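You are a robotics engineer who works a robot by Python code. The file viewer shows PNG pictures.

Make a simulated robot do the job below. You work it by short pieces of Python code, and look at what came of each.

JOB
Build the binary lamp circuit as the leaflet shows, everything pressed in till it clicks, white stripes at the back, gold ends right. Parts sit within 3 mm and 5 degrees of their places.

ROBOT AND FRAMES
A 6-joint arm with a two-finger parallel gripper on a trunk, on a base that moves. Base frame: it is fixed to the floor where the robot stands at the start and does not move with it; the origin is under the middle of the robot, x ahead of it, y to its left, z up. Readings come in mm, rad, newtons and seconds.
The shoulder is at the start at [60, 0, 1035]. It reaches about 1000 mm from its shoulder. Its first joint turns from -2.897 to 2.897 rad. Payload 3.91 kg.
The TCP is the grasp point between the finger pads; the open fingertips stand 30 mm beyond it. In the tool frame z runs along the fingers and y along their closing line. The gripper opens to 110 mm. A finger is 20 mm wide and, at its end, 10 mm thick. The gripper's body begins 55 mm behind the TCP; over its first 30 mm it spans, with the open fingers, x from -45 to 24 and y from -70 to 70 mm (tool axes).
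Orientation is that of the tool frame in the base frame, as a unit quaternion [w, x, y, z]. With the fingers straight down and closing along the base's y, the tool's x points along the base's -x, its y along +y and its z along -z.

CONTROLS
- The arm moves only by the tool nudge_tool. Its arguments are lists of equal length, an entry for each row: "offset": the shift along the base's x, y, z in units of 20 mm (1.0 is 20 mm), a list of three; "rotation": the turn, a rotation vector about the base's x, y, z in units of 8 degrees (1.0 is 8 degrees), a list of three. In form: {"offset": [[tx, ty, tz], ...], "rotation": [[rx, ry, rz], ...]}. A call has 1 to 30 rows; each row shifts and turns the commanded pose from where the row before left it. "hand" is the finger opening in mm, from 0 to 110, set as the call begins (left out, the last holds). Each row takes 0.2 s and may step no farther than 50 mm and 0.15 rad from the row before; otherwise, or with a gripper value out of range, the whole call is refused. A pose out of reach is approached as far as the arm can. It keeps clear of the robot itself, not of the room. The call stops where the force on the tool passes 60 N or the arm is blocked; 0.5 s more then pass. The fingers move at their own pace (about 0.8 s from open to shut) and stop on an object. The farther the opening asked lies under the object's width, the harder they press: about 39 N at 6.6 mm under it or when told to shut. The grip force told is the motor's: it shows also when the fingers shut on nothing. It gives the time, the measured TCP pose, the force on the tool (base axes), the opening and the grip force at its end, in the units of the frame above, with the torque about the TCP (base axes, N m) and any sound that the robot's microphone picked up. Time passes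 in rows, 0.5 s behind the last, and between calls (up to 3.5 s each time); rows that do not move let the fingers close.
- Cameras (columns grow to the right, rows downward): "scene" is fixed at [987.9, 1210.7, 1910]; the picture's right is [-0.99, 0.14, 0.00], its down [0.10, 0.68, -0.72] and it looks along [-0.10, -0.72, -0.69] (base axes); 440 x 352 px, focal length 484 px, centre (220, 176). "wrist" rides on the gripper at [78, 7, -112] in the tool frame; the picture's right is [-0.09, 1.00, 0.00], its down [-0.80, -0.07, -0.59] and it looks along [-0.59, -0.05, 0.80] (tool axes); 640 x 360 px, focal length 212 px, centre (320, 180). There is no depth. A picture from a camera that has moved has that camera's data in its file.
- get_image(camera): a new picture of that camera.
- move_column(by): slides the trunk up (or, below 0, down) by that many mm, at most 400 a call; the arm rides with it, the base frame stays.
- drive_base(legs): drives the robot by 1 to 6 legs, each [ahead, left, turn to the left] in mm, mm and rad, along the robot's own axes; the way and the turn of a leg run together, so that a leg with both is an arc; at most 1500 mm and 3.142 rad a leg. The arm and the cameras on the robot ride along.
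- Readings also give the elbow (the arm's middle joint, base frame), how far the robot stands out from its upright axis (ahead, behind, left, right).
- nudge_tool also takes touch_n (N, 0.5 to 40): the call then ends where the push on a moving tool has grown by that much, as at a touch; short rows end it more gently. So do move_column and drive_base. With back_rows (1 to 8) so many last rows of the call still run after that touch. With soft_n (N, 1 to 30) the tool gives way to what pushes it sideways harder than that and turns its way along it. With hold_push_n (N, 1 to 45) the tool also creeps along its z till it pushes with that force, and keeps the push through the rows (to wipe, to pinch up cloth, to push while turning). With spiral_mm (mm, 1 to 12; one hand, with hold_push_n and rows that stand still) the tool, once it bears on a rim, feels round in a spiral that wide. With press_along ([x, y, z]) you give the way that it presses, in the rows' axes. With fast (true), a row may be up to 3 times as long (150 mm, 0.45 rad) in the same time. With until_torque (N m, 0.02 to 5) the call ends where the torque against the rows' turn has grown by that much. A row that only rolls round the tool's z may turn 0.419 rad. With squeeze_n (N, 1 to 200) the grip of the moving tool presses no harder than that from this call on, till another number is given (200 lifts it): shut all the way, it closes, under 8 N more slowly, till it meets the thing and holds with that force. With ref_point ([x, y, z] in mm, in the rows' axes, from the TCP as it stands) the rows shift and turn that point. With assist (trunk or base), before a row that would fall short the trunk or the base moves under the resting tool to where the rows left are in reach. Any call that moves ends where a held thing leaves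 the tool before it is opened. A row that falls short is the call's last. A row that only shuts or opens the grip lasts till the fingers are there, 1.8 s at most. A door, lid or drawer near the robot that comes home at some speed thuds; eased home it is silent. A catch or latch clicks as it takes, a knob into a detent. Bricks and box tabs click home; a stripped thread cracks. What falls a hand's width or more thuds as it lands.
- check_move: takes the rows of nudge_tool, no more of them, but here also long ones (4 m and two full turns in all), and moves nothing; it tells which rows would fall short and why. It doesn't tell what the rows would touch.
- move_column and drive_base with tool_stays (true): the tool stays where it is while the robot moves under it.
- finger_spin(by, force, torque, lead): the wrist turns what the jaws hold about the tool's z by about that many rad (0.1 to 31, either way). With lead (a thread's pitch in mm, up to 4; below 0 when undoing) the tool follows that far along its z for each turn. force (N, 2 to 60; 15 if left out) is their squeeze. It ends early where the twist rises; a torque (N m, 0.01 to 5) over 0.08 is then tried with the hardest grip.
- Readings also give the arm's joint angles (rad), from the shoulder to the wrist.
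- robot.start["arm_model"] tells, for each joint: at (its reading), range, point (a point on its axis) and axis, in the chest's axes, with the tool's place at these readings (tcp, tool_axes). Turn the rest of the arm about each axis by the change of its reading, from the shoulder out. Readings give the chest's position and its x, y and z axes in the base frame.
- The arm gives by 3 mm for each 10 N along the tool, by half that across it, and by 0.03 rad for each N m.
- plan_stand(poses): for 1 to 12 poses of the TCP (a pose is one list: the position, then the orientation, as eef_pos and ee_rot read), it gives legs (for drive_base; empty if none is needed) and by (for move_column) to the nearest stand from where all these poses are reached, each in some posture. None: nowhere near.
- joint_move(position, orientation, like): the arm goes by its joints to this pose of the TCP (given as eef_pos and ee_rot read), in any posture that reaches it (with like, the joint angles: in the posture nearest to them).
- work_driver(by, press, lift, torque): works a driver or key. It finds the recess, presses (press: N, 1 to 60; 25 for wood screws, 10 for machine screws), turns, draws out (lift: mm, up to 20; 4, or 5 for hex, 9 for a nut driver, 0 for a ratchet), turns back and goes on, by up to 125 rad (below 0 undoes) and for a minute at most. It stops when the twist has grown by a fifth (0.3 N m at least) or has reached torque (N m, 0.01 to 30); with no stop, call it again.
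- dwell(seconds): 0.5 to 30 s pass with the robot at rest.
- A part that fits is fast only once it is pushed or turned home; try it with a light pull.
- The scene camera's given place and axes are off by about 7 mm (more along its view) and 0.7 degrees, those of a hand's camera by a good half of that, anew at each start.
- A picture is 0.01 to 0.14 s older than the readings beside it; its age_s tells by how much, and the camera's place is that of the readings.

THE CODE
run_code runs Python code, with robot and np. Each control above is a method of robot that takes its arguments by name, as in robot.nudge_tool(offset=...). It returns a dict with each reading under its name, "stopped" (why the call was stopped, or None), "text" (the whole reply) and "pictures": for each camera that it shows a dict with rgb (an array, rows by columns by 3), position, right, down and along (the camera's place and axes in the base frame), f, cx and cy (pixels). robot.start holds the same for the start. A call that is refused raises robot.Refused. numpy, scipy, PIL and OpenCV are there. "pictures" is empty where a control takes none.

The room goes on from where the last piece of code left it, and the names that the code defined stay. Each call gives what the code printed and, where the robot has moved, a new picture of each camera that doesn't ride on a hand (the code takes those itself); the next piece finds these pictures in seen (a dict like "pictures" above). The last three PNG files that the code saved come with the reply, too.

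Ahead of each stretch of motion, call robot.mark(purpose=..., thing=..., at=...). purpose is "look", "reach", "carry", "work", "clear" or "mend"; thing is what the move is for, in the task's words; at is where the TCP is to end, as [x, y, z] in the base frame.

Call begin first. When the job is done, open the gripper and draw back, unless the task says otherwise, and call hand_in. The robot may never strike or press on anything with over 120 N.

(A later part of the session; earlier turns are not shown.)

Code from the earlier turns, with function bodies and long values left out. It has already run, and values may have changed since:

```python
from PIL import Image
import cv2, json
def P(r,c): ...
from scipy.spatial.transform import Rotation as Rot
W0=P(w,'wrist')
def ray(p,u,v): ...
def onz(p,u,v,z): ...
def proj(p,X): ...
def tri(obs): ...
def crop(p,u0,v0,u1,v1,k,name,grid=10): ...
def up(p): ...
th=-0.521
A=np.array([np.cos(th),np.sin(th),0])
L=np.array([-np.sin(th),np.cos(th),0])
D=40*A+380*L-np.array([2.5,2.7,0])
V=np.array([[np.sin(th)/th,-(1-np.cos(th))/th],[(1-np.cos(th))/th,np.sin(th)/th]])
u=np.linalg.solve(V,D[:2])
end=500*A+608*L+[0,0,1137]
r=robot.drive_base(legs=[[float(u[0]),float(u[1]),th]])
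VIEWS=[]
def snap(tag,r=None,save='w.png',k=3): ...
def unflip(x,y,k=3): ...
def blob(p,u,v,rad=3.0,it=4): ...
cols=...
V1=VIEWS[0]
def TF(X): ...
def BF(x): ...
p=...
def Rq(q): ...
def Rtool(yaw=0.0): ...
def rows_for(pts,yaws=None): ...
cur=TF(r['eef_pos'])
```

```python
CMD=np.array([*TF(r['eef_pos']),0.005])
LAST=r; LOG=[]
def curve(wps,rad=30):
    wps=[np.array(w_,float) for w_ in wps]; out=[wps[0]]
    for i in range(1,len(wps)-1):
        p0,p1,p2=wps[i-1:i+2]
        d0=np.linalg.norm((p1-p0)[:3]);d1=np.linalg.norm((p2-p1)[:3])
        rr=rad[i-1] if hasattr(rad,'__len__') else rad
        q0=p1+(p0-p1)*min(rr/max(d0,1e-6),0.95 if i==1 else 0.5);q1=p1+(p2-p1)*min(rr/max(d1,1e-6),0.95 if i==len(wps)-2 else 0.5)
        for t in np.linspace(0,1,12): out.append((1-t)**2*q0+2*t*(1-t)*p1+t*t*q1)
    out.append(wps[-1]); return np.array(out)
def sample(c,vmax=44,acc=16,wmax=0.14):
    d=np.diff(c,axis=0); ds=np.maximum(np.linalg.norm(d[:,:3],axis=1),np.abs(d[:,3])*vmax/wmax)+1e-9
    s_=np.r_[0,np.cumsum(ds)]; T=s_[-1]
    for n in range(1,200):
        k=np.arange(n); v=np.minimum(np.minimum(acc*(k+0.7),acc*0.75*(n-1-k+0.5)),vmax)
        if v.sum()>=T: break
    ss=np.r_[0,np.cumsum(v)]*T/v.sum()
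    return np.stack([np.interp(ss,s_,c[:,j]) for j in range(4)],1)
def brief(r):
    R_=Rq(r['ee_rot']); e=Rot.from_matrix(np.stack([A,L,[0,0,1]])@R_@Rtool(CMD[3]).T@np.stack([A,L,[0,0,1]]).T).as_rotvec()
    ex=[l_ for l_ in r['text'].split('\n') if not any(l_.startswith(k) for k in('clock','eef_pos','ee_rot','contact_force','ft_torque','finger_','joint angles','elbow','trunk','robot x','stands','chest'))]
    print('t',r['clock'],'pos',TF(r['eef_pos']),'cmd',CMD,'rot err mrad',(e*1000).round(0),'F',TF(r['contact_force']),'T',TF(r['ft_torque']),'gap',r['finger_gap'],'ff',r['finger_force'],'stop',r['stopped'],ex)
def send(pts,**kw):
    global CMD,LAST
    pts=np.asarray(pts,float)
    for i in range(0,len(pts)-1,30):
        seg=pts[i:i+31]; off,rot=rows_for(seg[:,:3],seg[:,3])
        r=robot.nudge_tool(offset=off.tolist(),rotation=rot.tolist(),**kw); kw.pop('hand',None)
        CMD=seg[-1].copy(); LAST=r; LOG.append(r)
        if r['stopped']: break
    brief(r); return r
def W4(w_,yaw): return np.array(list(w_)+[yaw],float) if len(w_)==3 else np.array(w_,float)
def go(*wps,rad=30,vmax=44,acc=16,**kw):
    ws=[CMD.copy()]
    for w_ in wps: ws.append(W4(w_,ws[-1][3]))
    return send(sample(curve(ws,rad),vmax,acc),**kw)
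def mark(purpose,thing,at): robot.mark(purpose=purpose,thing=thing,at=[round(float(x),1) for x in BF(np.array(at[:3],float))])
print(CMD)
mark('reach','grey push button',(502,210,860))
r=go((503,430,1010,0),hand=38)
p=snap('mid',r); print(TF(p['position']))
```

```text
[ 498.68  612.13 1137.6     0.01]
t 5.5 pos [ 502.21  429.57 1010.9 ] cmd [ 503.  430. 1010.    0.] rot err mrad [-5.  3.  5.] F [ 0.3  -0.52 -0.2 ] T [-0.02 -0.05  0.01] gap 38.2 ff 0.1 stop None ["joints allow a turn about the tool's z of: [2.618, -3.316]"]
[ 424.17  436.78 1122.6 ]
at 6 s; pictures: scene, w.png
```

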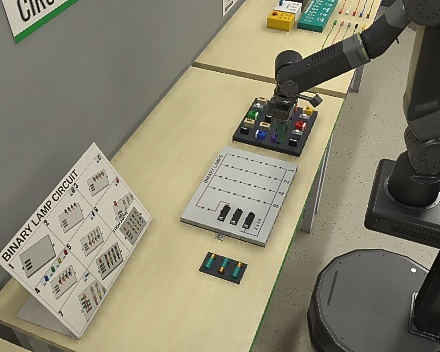

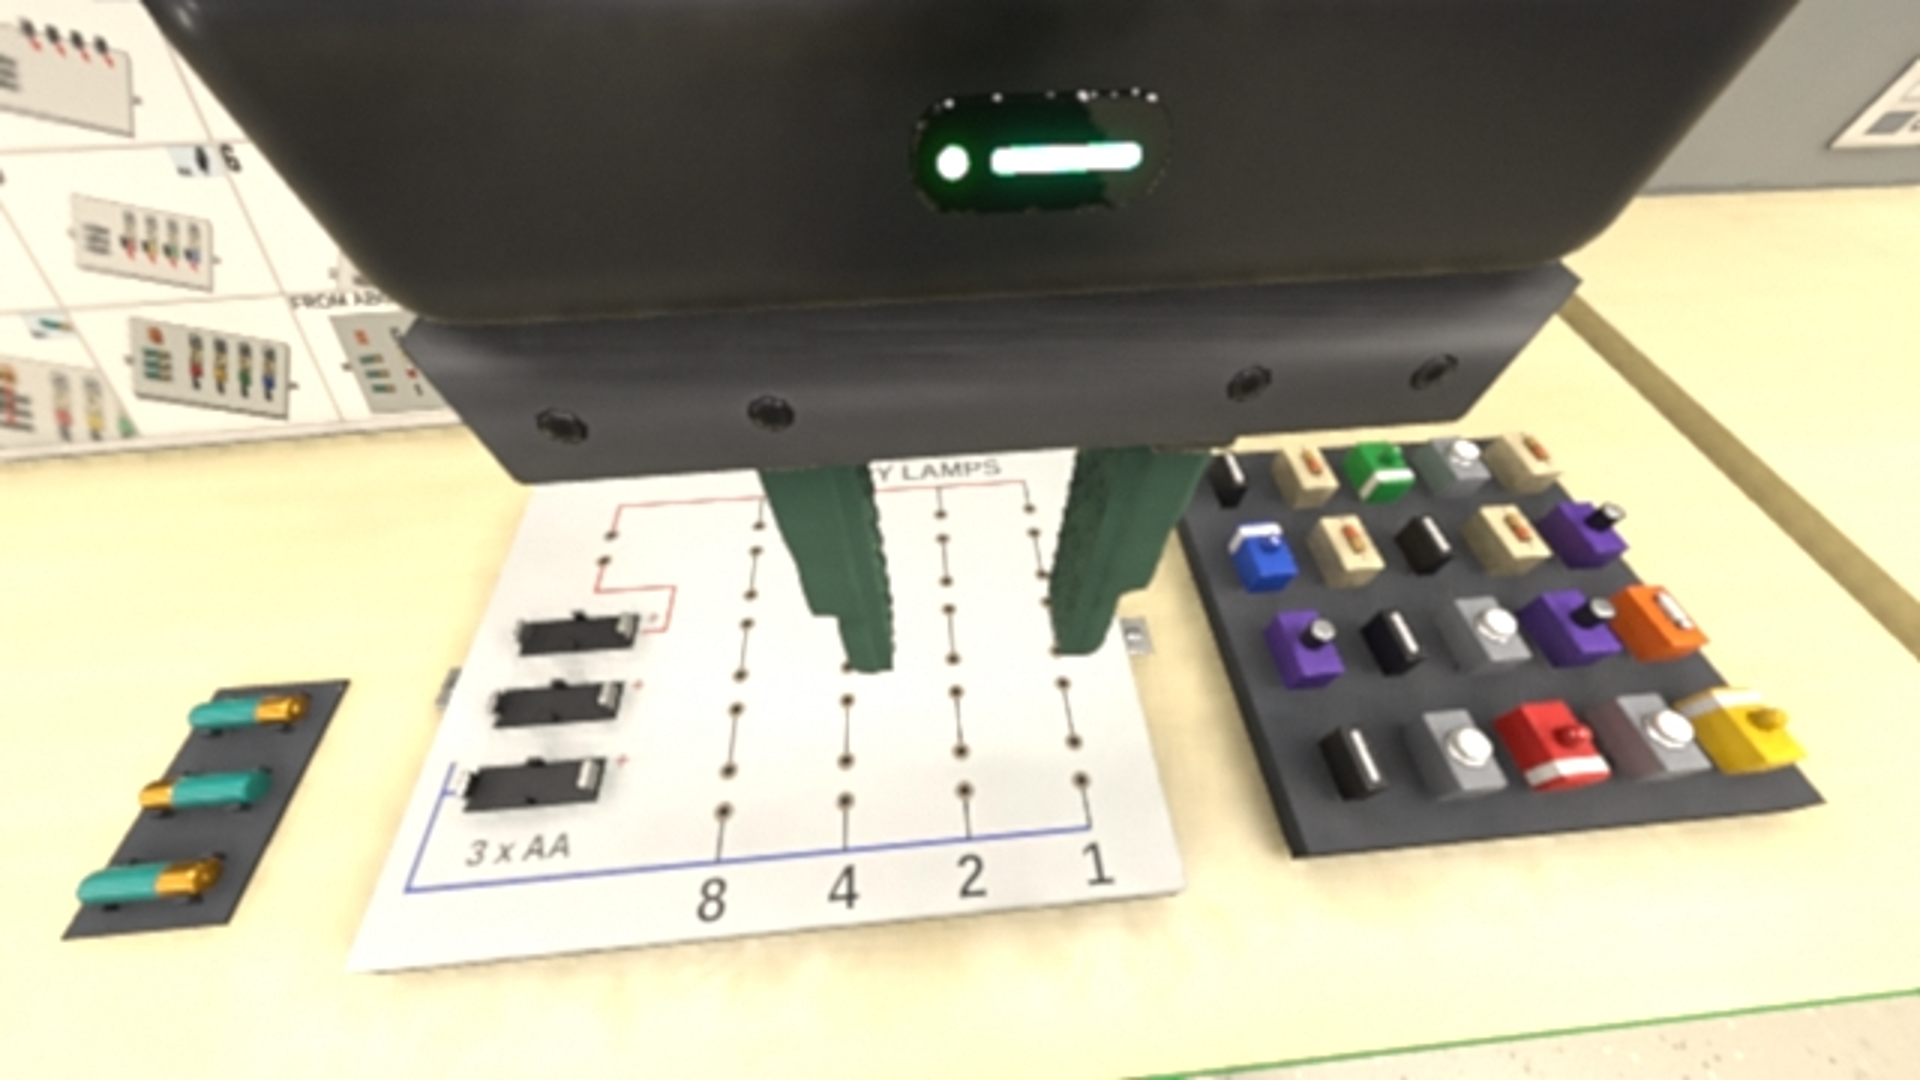

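```python
r=go((501,235,925))
p=snap('overtray',r); print(TF(p['position']))
```

```text
t 7.5 pos [501.33 230.41 922.9 ] cmd [501. 235. 925.   0.] rot err mrad [-0.  8. -3.] F [ 0.62 -0.68 -0.2 ] T [ 0.01 -0.03 -0.02] gap 38.2 ff 0.1 stop None ["joints allow a turn about the tool's z of: [3.142, -2.793]"]
[ 424.83  240.35 1036.1 ]
at 8 s; pictures: scene, w.png
```

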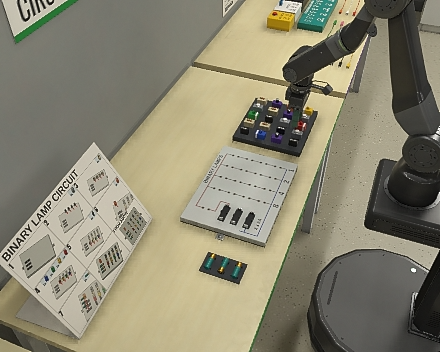

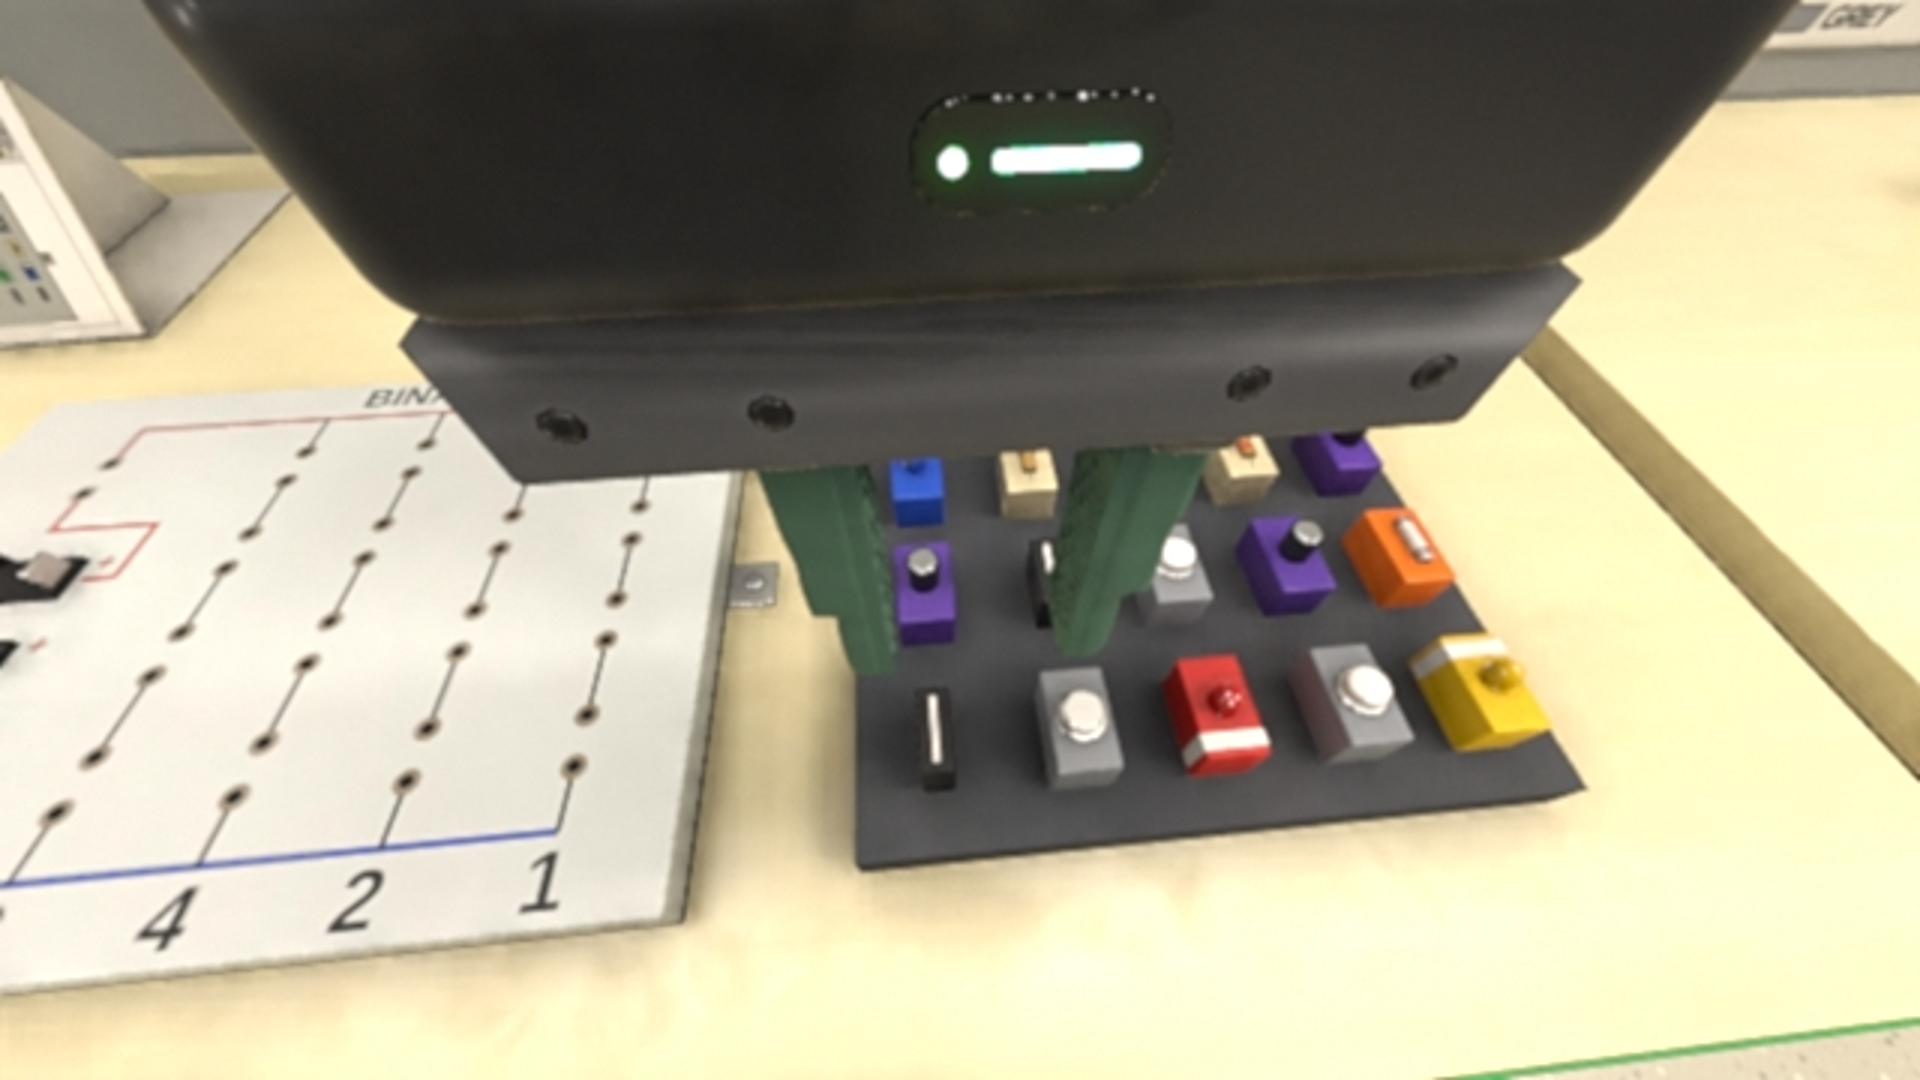

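```python
p=snap('overtray2',r,save=None); print(TF(p['position']),p['age_s'])
print([ (v['tag'],v['age_s']) for v in VIEWS])
from scipy.optimize import least_squares
M3=np.stack([A,L,[0,0,1.]])   # base->table
def camT(p): # camera in table frame: position, R (columns right,down,along)
    Rm=M3@np.stack([p['right'],p['down'],p['along']],1); U,_,Vt=np.linalg.svd(Rm)
    return M3@np.array(p['position']),U@Vt
CAL=np.zeros(6)  # rotvec (cam axes), translation (cam axes)
def cam(p,cal=None,dv=None):
    cal=CAL if cal is None else cal
    o,Rm=camT(p); o=o+Rm@cal[3:6]; Rm=Rm@Rot.from_rotvec(cal[:3]).as_matrix()
    if dv is None: dv=p.get('dv')
    if dv is not None: o=o+dv[3:6]; Rm=Rot.from_rotvec(dv[:3]).as_matrix()@Rm
    return o,Rm
def pj(c,X,f=212.):
    Y=(np.asarray(X,float)-c[0])@c[1]; return np.stack([320+f*Y[...,0]/Y[...,2],180+f*Y[...,1]/Y[...,2]],-1)
def bp(c,u,v,z,f=212.):
    d=c[1]@np.array([(u-320)/f,(v-180)/f,1]); return c[0]+d*(z-c[0][2])/d[2]
# board params: a0,l0,z,yaw,colpitch,rowpitch,half,fuse offset
BP=np.array([664.5,541.2,814,0,55.8,49.1,9.6,88.3])
def site(rw,c,bp_=None,d=0):
    b=BP if bp_ is None else bp_
    x=-rw*b[5]+d*b[6]; y=-c*b[4] if c>=0 else b[7]
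    return np.array([b[0]+x*np.cos(b[3])-y*np.sin(b[3]),b[1]+x*np.sin(b[3])+y*np.cos(b[3]),b[2]])
HOLES=[(rw,c,d) for rw in range(4) for c in range(4) for d in(1,-1)]+[(0,-1,1),(0,-1,-1)]
def find_holes(p,skip=(),tol=3.5,shift=(0,0)):
    c=cam(p); res=[]; g=p['rgb'].astype(float).mean(2)
    for h in HOLES:
        if h[:2] in skip: continue
        X=site(h[0],h[1],d=h[2]); uv=pj(c,X)+shift
        if not(8<uv[0]<632 and 8<uv[1]<352): continue
        sc=212/((X-c[0])@c[1][:,2]); rad=max(3.0,3.6*sc)
        q=blob(p,uv[0],uv[1],rad=rad+0.8,it=2)
        if q is None: continue
        q=blob(p,q[0],q[1],rad=rad)
        if q is None: continue
        an=np.linspace(0,2*np.pi,24,endpoint=False); rr=max(4.2,6*sc)
        ring=g[np.clip((q[1]+rr*np.sin(an)).astype(int),0,359),np.clip((q[0]+rr*np.cos(an)).astype(int),0,639)]
        if np.percentile(ring,22)<0.78*np.percentile(ring,80) or np.median(ring)<130 or q[3]>0.7*q[2]: continue
        if np.hypot(q[0]-uv[0],q[1]-uv[1])<tol: res.append((h,q[0],q[1]))
    return res
for v in VIEWS:
    v['holes']=find_holes(v,tol=5)
    c=cam(v); print(v['tag'],len(v['holes']),np.mean([np.array([u_,v_])-pj(c,site(h[0],h[1],d=h[2])) for h,u_,v_ in v['holes']],0))
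def BA(views,fixt=True):
    global CAL,BP
    n=len(views)
    def f(x):
        cal=np.r_[x[:3],CAL[3:]]; b=x[3:11]; out=[x[:3]/0.007]
        for i,v in enumerate(views):
            dv=x[11+6*i:17+6*i]; c=cam(v,cal,dv)
            X=np.array([site(h[0],h[1],b,h[2]) for h,_,_ in v['holes']]); uv=np.array([[a_,b_] for _,a_,b_ in v['holes']])
            out+= [((pj(c,X)-uv)/0.2).ravel(),dv[:3]/0.002,dv[3:]/0.5]
        return np.concatenate(out)
    sol=least_squares(f,np.r_[CAL[:3],BP,np.zeros(6*n)],loss='soft_l1',x_scale='jac')
    x=sol.x; cov=np.linalg.inv(sol.jac.T@sol.jac)
    CAL[:3]=x[:3];BP=x[3:11].copy()
    print('cal mrad',x[:3]*1000,'sd',np.sqrt(np.diag(cov))[:3]*1000);print('board',BP,BP[3]*1000,'sd',np.sqrt(np.diag(cov))[3:11],'rms',np.sqrt(np.mean(sol.fun**2)))
    for i,v in enumerate(views): v['dv']=x[11+6*i:17+6*i];print(v['tag'],v['dv'][:3]*1000,v['dv'][3:])
BA(VIEWS)
```

```text
[ 424.83  240.35 1036.1 ] 0.032
[('afterdrive', 0.023), ('mid', 0.034), ('overtray', 0.032), ('overtray2', 0.032)]
afterdrive 32 [0.03 0.01]
mid 26 [-1.99 -1.47]
overtray 5 [-3.69 -3.  ]
overtray2 5 [-3.67 -3.01]
cal mrad [ 9.45 -5.02  2.76] sd [3.01 2.24 3.  ]
board [663.11 538.28 805.74  -0.    56.68  49.74   9.62  89.49] -3.1613933344155476 sd [1.31 1.03 1.13 0.   0.15 0.13 0.05 0.26] rms 0.2735624470279136
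afterdrive [0.15 0.39 0.12] [-0.01 -0.02 -0.03]
mid [ 0.34  0.44 -0.18] [-0.11  0.02  0.1 ]
overtray [-0.3  -0.16 -0.15] [ 0.05  0.   -0.03]
overtray2 [-0.31 -0.18 -0.15] [ 0.06 -0.01 -0.03]
at 8 s; pictures: none, as the robot has not moved
```

```python
VIEWS.pop()
for v in VIEWS:
    v['holes']=find_holes(v,tol=3); print(v['tag'],len(v['holes']))
BA(VIEWS)
def zoom(p,x0,y0,x1,y1,k,name,pts=(),lines=(),gain=1.0,gamma=1.0):
    # coordinates in the flipped picture (pixels); pts/lines given in raw picture coordinates
    im=p['rgb'][::-1,::-1][y0:y1,x0:x1].astype(np.float32)
    im=cv2.resize(im,None,fx=k,fy=k,interpolation=cv2.INTER_CUBIC)
    im=(np.clip(im*gain/255,0,1)**gamma*255).astype(np.uint8).copy()
    tr=lambda q:(int(round(((640-q[0]-x0)*k-0.5)*16)),int(round(((360-q[1]-y0)*k-0.5)*16)))
    for q in pts: cv2.circle(im,tr(q),40,(255,0,255),-1,cv2.LINE_AA,4)
    for q0,q1 in lines: cv2.line(im,tr(q0),tr(q1),(0,255,255),1,cv2.LINE_AA,4)
    if name: Image.fromarray(im).save(name)
    return im
def toolpt(p,xt): # tool-frame point -> raw pixel with nominal mount + CAL
    o=MO+MR@CAL[3:]; Rm=MR@Rot.from_rotvec(CAL[:3]).as_matrix()
    return pj((o,Rm),xt)
MO=np.array([78.,7,-112]); 
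MR=np.mean([Rq(q).T@np.stack([p['right'],p['down'],p['along']],1) for p,q in[(W0,[0,-0.001,1,0]),(VIEWS[0],VIEWS[0]['q'])]],0); print(MR*100)
U,_,Vt=np.linalg.svd(MR);MR=U@Vt
def fing(gap): return [toolpt(None,[x,s_*(gap/2+t),30]) for x in(10,-10) for s_ in(1,-1) for t in(0,10)]
zoom(VIEWS[0],180,140,460,240,7,'a.png',pts=fing(110),gamma=0.7)
zoom(VIEWS[1],250,140,410,240,12,'b.png',pts=fing(38),gamma=0.7)
zoom(VIEWS[2],280,140,540,290,7,'c.png',gamma=0.8)
```

```text
afterdrive 32
mid 26
overtray 30
cal mrad [ 9.42 -4.18  1.63] sd [1.94 2.1  2.73]
board [662.99 538.68 805.65  -0.    56.68  49.73   9.56  89.49] -1.8967744309809607 sd [1.17 0.85 0.84 0.   0.13 0.13 0.04 0.28] rms 0.31273765134401416
afterdrive [ 0.29  0.77 -0.01] [-0.04  0.   -0.08]
mid [ 0.46  0.58 -0.23] [-0.02  0.07  0.01]
overtray [-0.95 -0.88 -0.04] [ 0.06 -0.07  0.06]
[[ -8.95 -80.09 -59.21]
 [ 99.6   -7.14  -5.42]
 [  0.12 -59.46  80.4 ]]
at 8 s; pictures: a.png, b.png, c.png
```

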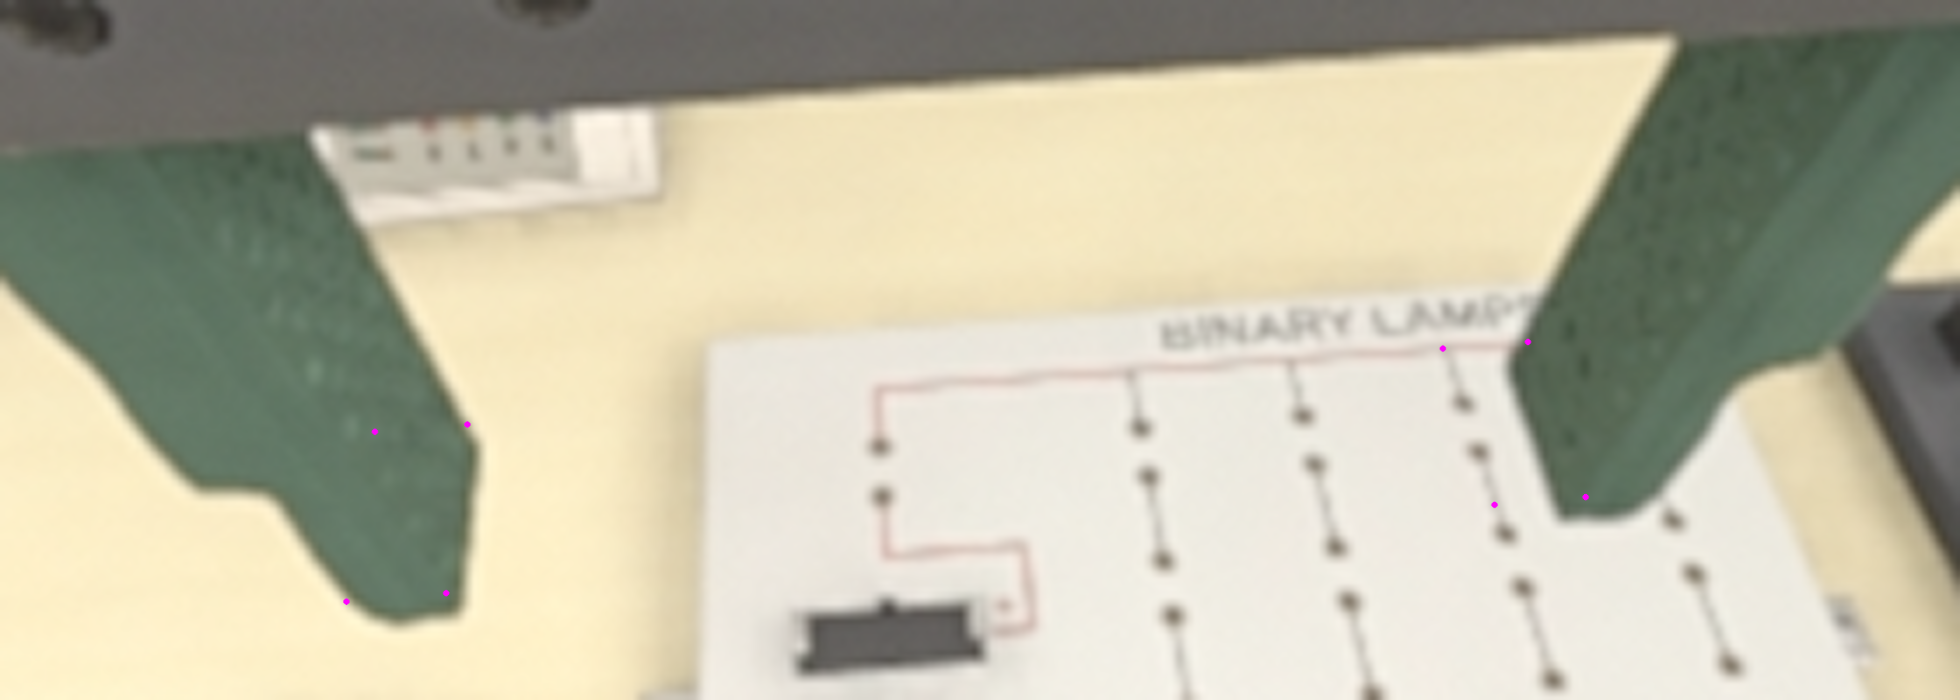

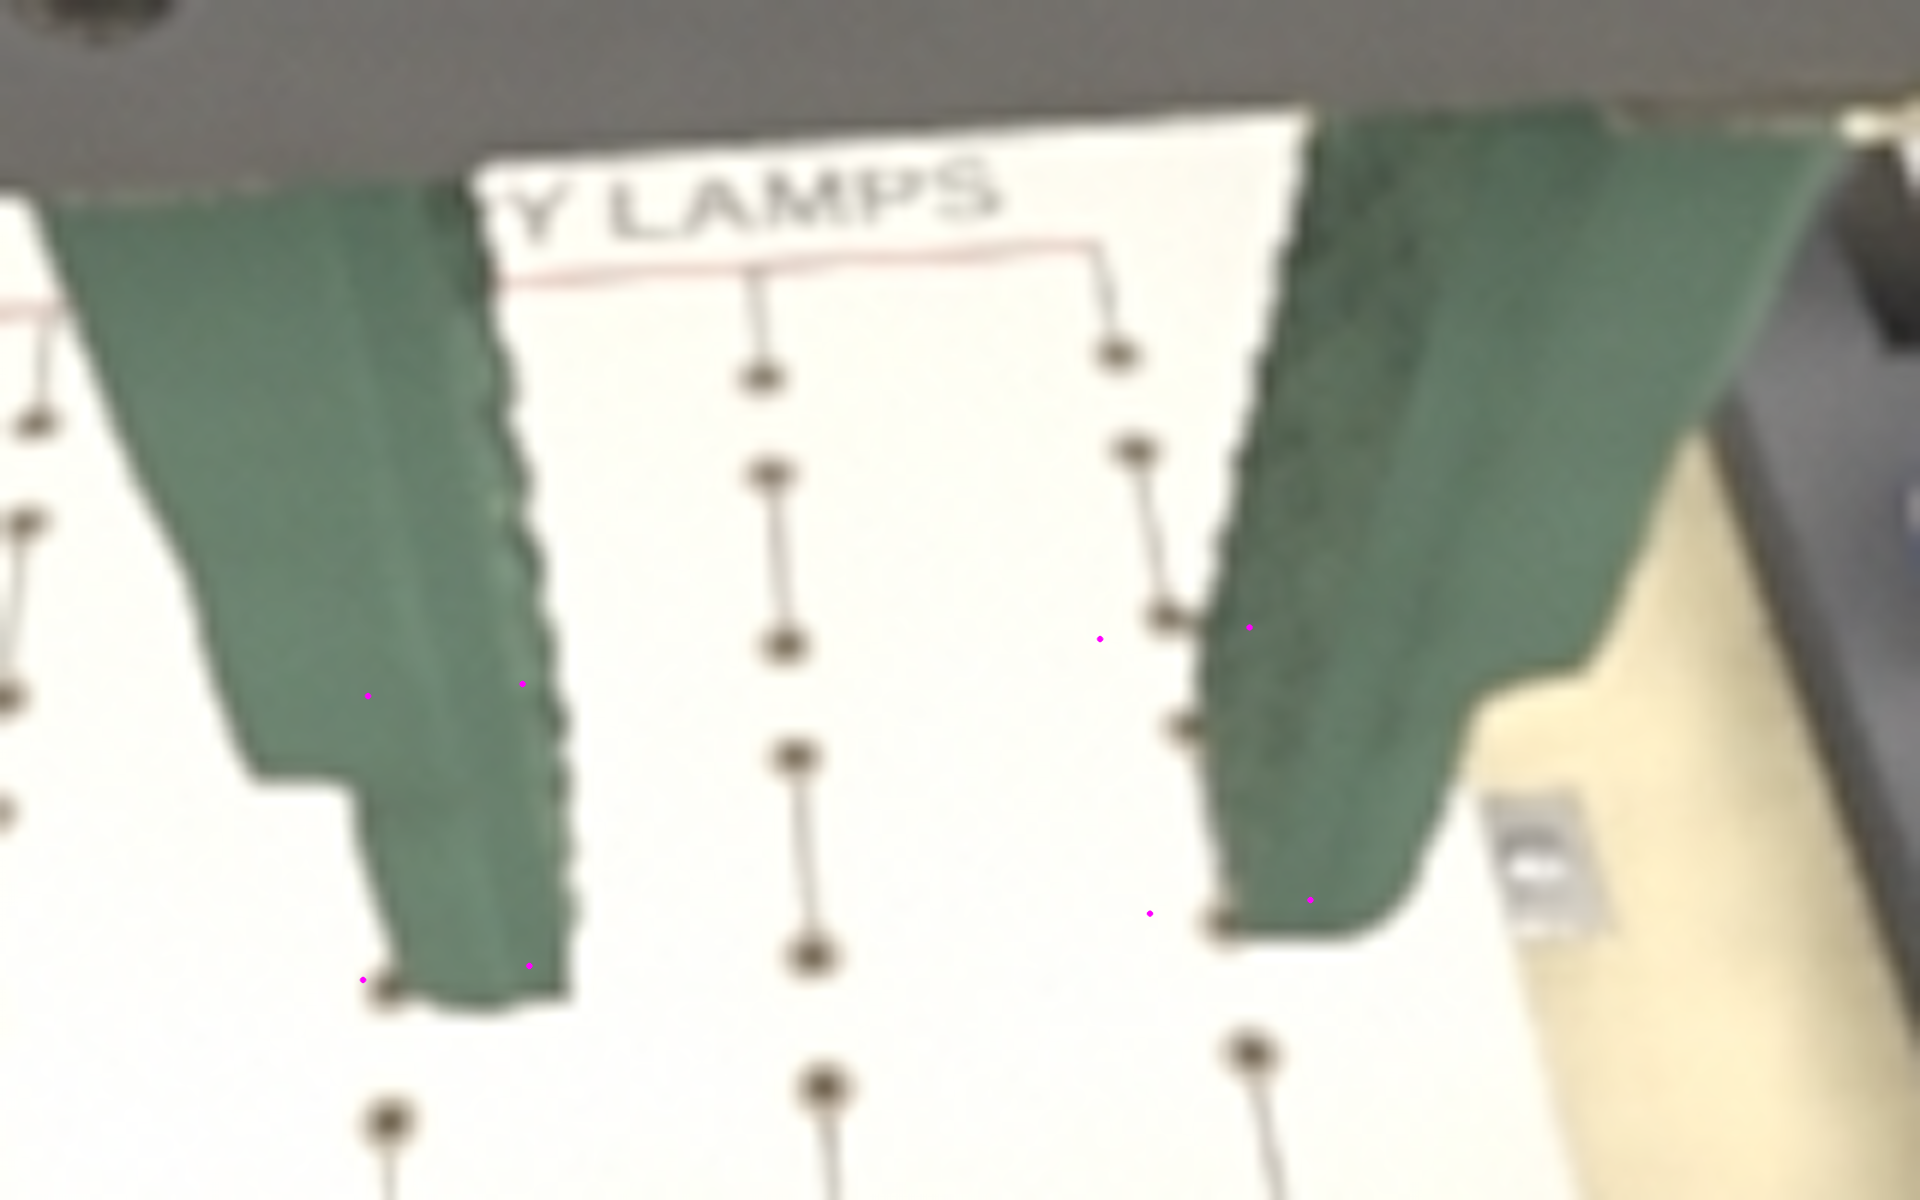

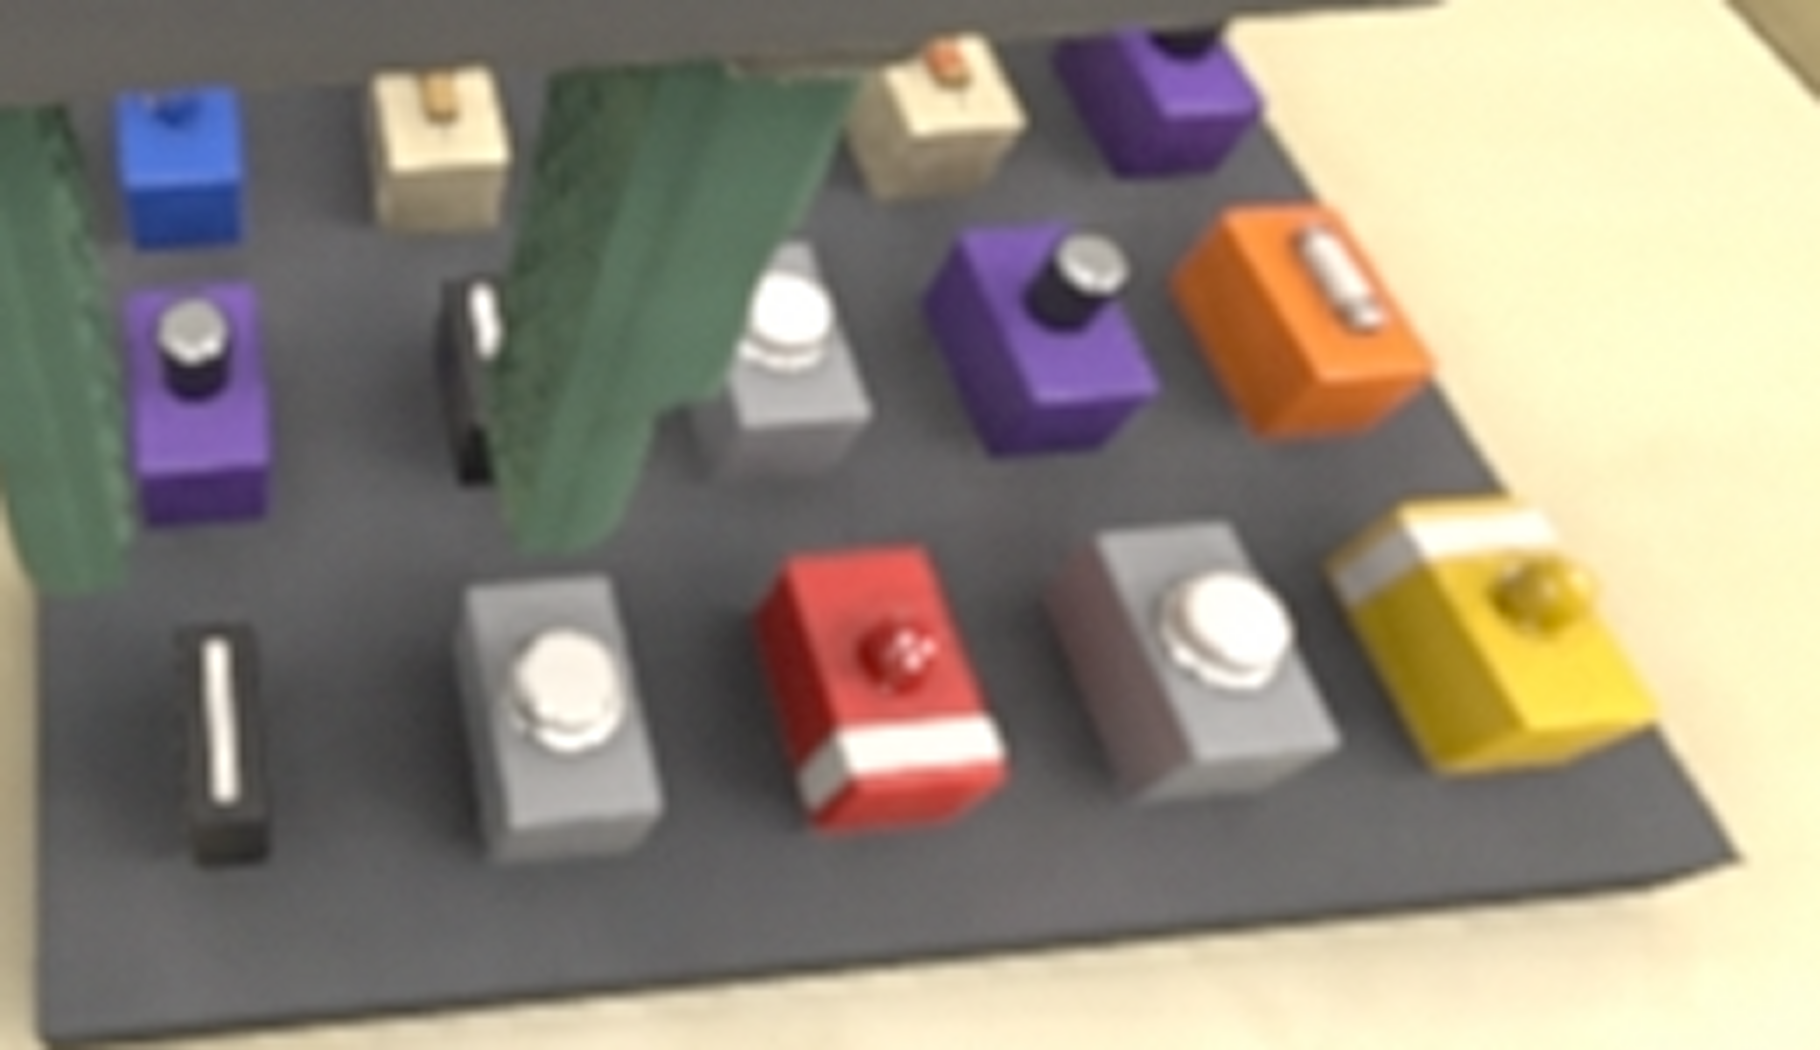

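```python
def zr(x,y,x0,y0,k): return (640-(x0+x/k),360-(y0+y/k))
FO=[(110,10,1,zr(462,612,180,140,7)),(110,-10,1,zr(480,440,180,140,7)),(110,10,-1,zr(1558,519,180,140,7)),(110,-10,-1,zr(1509,368,180,140,7)),
(38.2,10,1,zr(572,1000,250,140,12)),(38.2,-10,1,zr(566,715,250,140,12)),(38.2,10,-1,zr(1236,938,250,140,12)),(38.2,-10,-1,zr(1195,675,250,140,12))]
def ff(x):
    o=MO+x[:3]; Rm=MR@Rot.from_rotvec(CAL[:3]+x[5:8]).as_matrix()
    return np.r_[np.concatenate([(pj((o,Rm),[xx*x[4],s_*(g/2+x[3]),30])-uv)/0.4 for g,xx,s_,uv in FO]),x[5:8]/0.002]
sol=least_squares(ff,[0,0,0,0,1,0,0,0]);print(sol.x,sol.x[5:]*1000,sol.fun,np.sqrt(np.diag(np.linalg.inv(sol.jac.T@sol.jac))))
CAL[3:]=MR.T@sol.x[:3]
BA(VIEWS)
V2=VIEWS[1];V3=VIEWS[2]
zoom(V2,390,135,620,290,8,'a.png',gamma=0.8)
zoom(V1,435,165,630,295,9,'b.png',gamma=0.8)
```

```text
[-4.78  3.68  4.18  0.67  0.94  0.    0.   -0.  ] [ 0.15  0.6  -1.86] [ 0.56  0.34 -0.18 -1.73 -0.67 -0.26  1.31  0.68 -0.56  0.92  0.1  -0.6  -1.61 -0.42  1.21  1.05  0.07  0.3  -0.93] [0.51 0.35 0.81 0.24 0.01 0.   0.   0.  ]
cal mrad [ 9.41 -4.17  1.61] sd [1.94 2.1  2.73]
board [667.76 542.38 801.42  -0.    56.69  49.74   9.56  89.49] -1.8687204488775708 sd [1.17 0.85 0.84 0.   0.13 0.13 0.04 0.28] rms 0.31263386245099706
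afterdrive [ 0.3   0.79 -0.01] [-0.04  0.01 -0.08]
mid [ 0.45  0.56 -0.23] [-0.02  0.06  0.01]
overtray [-0.95 -0.87 -0.04] [ 0.05 -0.07  0.06]
at 8 s; pictures: a.png, b.png
```

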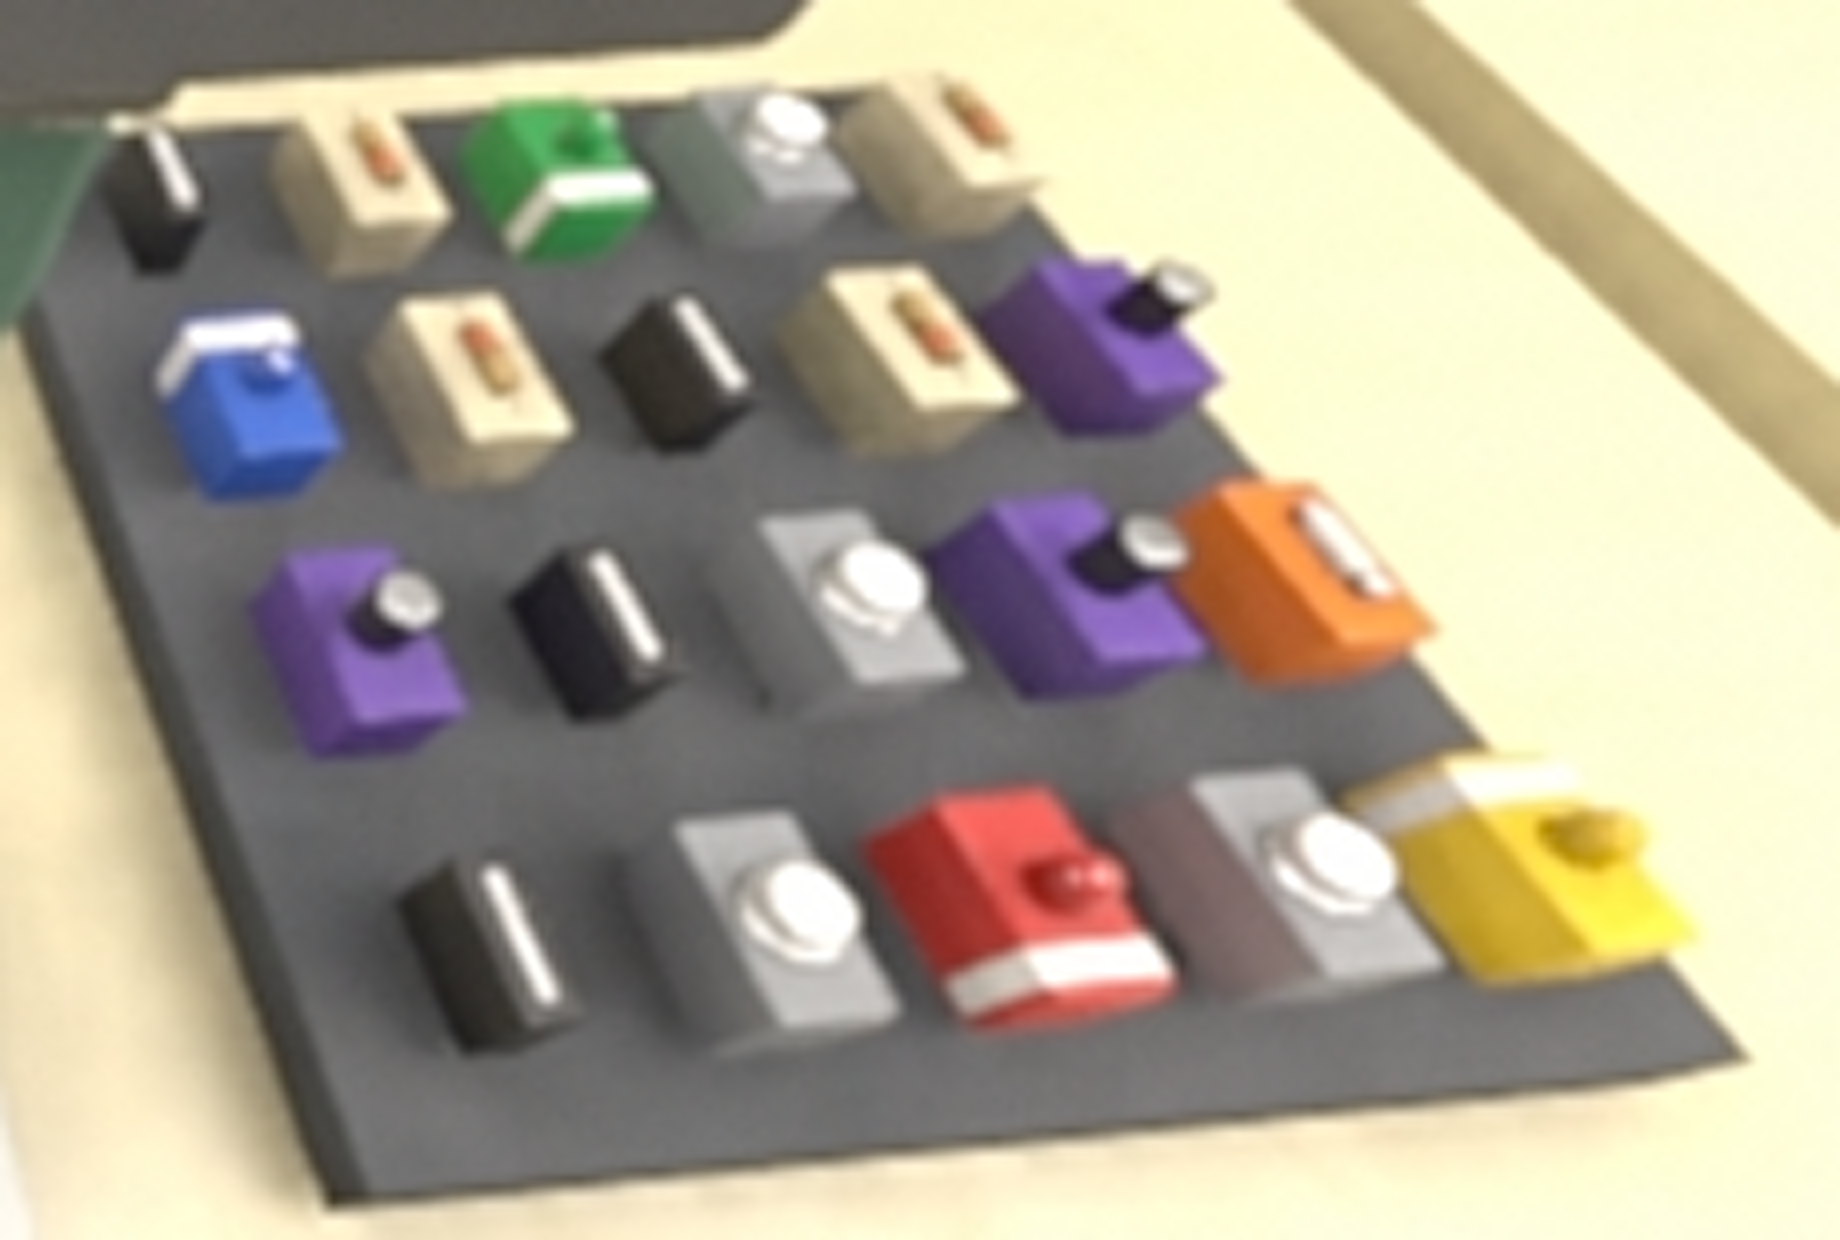

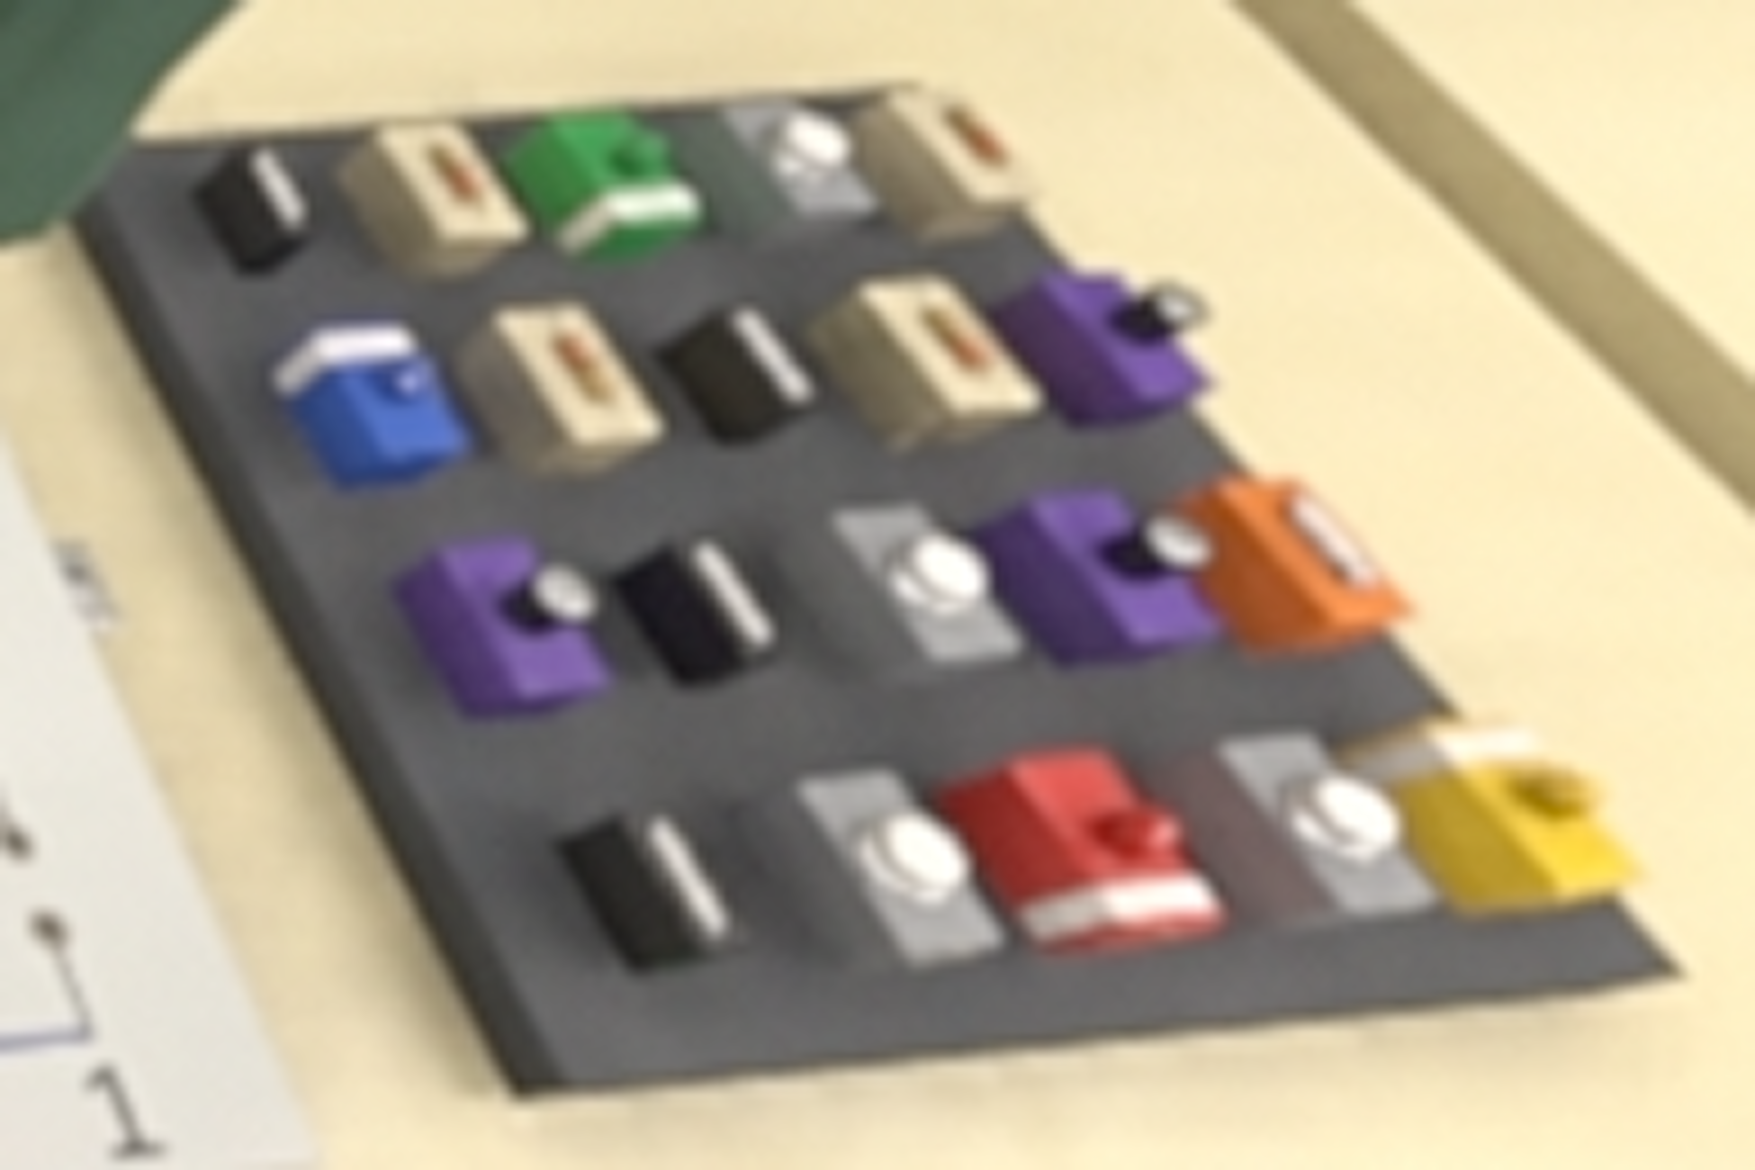

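```python
def tri2(obs):
    A_=np.zeros((3,3));b=np.zeros(3)
    for p,uv in obs:
        o,Rm=cam(p);d=Rm@np.array([(uv[0]-320)/212,(uv[1]-180)/212,1]);d/=np.linalg.norm(d)
        M=(np.eye(3)-np.outer(d,d))/np.linalg.norm(o-[550,200,830])**2;A_+=M;b+=M@o
    X=np.linalg.solve(A_,b);return X,np.array([pj(cam(p),X)-uv for p,uv in obs]).ravel()
z3=lambda x,y:(V3,zr(x,y,280,140,7));z2=lambda x,y:(V2,zr(x,y,390,135,8));z1=lambda x,y:(V1,zr(x,y,435,165,9))
D_={'G1BL':[(466,587),(673,820),(797,777)],'G1BR':[(610,577),(793,811),(897,769)],'G1FR':[(663,812),(900,1018),(1005,950)],'G1FL':[(505,826),(783,1029),(910,962)],
'G2BL':[(1095,533),(1190,776),(1218,740)],'G2BR':[(1229,523),(1305,768),(1312,733)],'G2FR':[(1340,743),(1445,968),(1440,905)],'G2FL':[(1196,756),(1328,979),(1348,913)],
'trayFL':[(45,1030),(368,1195),(572,1085)],'trayFR':[(1745,860),(1752,1058),(1687,973)],
'redbotFL':[(815,830),(975,1030),(1050,955)],'bluebotFL':[(135,248),(210,500),(340,490)],'purbotFL':[(143,525),(310,760),(467,718)],'blkbotFL':[(196,865),(465,1055),(636,972)],
'wireF':[(226,795),(547,997),(718,928)],'wireB':[(216,645),(493,873),(658,825)],'orFR':[(1437,368),(1440,630),(1415,612)],'yelFR':[(1660,715),(1700,937),(1643,878)],'knob':[(193,330),(408,600),(565,592)]}
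for k,v in D_.items(): print(k,*tri2([z3(*v[0]),z2(*v[1]),z1(*v[2])]))
```

```text
G1BL [520.9  205.55 820.67] [-0.02  0.22 -0.07 -0.22  0.08 -0.41]
G1BR [520.24 183.43 821.44] [-0.02  0.32 -0.14 -0.33  0.19 -0.54]
G1FR [484.82 183.69 819.81] [ 0.01 -0.2  -0.13  0.05  0.36  0.58]
G1FL [484.47 206.43 821.69] [-0.   -0.27  0.08  0.03  0.11  0.84]
G2BL [520.64 105.81 820.77] [-0.03  0.23  0.01 -0.3   0.05 -0.3 ]
G2BR [519.9   84.82 821.88] [-0.04  0.27  0.09 -0.34 -0.02 -0.36]
G2FR [484.95  84.32 820.26] [-0.02 -0.31  0.01  0.35  0.15  0.48]
G2FL [485.05 105.94 820.35] [-0.01 -0.35 -0.08  0.45  0.34  0.41]
trayFL [469.35 272.84 796.29] [ 0.06 -0.14 -0.36  0.36  0.62 -0.16]
trayFR [468.46  14.68 797.87] [ 0.08  0.28 -0.24 -0.35  0.03 -0.38]
redbotFL [484.8  156.46 802.24] [ 0.01 -0.03 -0.09 -0.08  0.18  0.24]
bluebotFL [604.94 254.3  801.12] [ 0.01 -0.01 -0.03 -0.07  0.03  0.17]
purbotFL [545.44 255.25 801.14] [ 0.02 -0.02 -0.17  0.19  0.27 -0.25]
blkbotFL [488.71 249.69 801.96] [ 0.02  0.06 -0.19 -0.01  0.24 -0.2 ]
wireF [492.4  244.41 822.73] [-0.    0.17 -0.09 -0.2   0.04 -0.23]
wireB [513.92 244.27 823.21] [ 0.   -0.02 -0.01  0.04  0.01 -0.  ]
orFR [545.5   33.86 819.19] [-0.04  0.12  0.06 -0.18  0.07 -0.09]
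yelFR [485.54  33.28 818.19] [ 0.02  0.22  0.02 -0.38 -0.14 -0.09]
knob [562.34 244.21 834.43] [ 0.01 -0.03 -0.04  0.12  0.05 -0.1 ]
at 8 s; pictures: none, as the robot has not moved
```

```python
from scipy.ndimage import map_coordinates, gaussian_filter
def boxpts(a,l,z,yaw,Ln,Wd):
    c_,s_=np.cos(yaw),np.sin(yaw)
    return np.array([[a+x*c_-y*s_,l+x*s_+y*c_,z] for x,y in[(Ln/2,Wd/2),(Ln/2,-Wd/2),(-Ln/2,-Wd/2),(-Ln/2,Wd/2)]])
def boxlines(c,a,l,z,yaw,Ln=36,Wd=22,H=19.5):
    T=pj(c,boxpts(a,l,z,yaw,Ln,Wd));B=pj(c,boxpts(a,l,z-H,yaw,Ln,Wd))
    return [(T[i],T[(i+1)%4]) for i in range(4)]+[(T[2],B[2]),(T[3],B[3]),(B[2],B[3])]
def tcp_from_cam(p):
    o,Rm=camT(p); Rt=Rm@MR.T; return o-Rt@MO, Rt
def tray(i,j): return np.array([502.8+60*i,244.4-49.7*j])
mark('reach','grey push button',(502.8,194.7,835.5))
r=go((502.8,194.7,900),(502.8,194.7,868),rad=25,hand=34)
p=snap('preG1',r,save=None); print(tcp_from_cam(p)[0])
c=cam(p)
zoom(p,250,140,450,280,9,'a.png',lines=sum([boxlines(c,*tray(i,j),820.8,0) for i,j in[(0,1),(0,2),(0,3),(1,2)]],[]),gamma=0.8)
```

```text
t 9.1 pos [502.75 193.98 869.  ] cmd [502.8 194.7 868.    0. ] rot err mrad [ 2. -1. -3.] F [ 0.27 -0.07  0.2 ] T [-0.02  0.04 -0.02] gap 34.0 ff 0.0 stop None ["joints allow a turn about the tool's z of: [3.316, -2.618]"]
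[502.76 194.09 868.08]
at 9 s; pictures: scene, a.png
```

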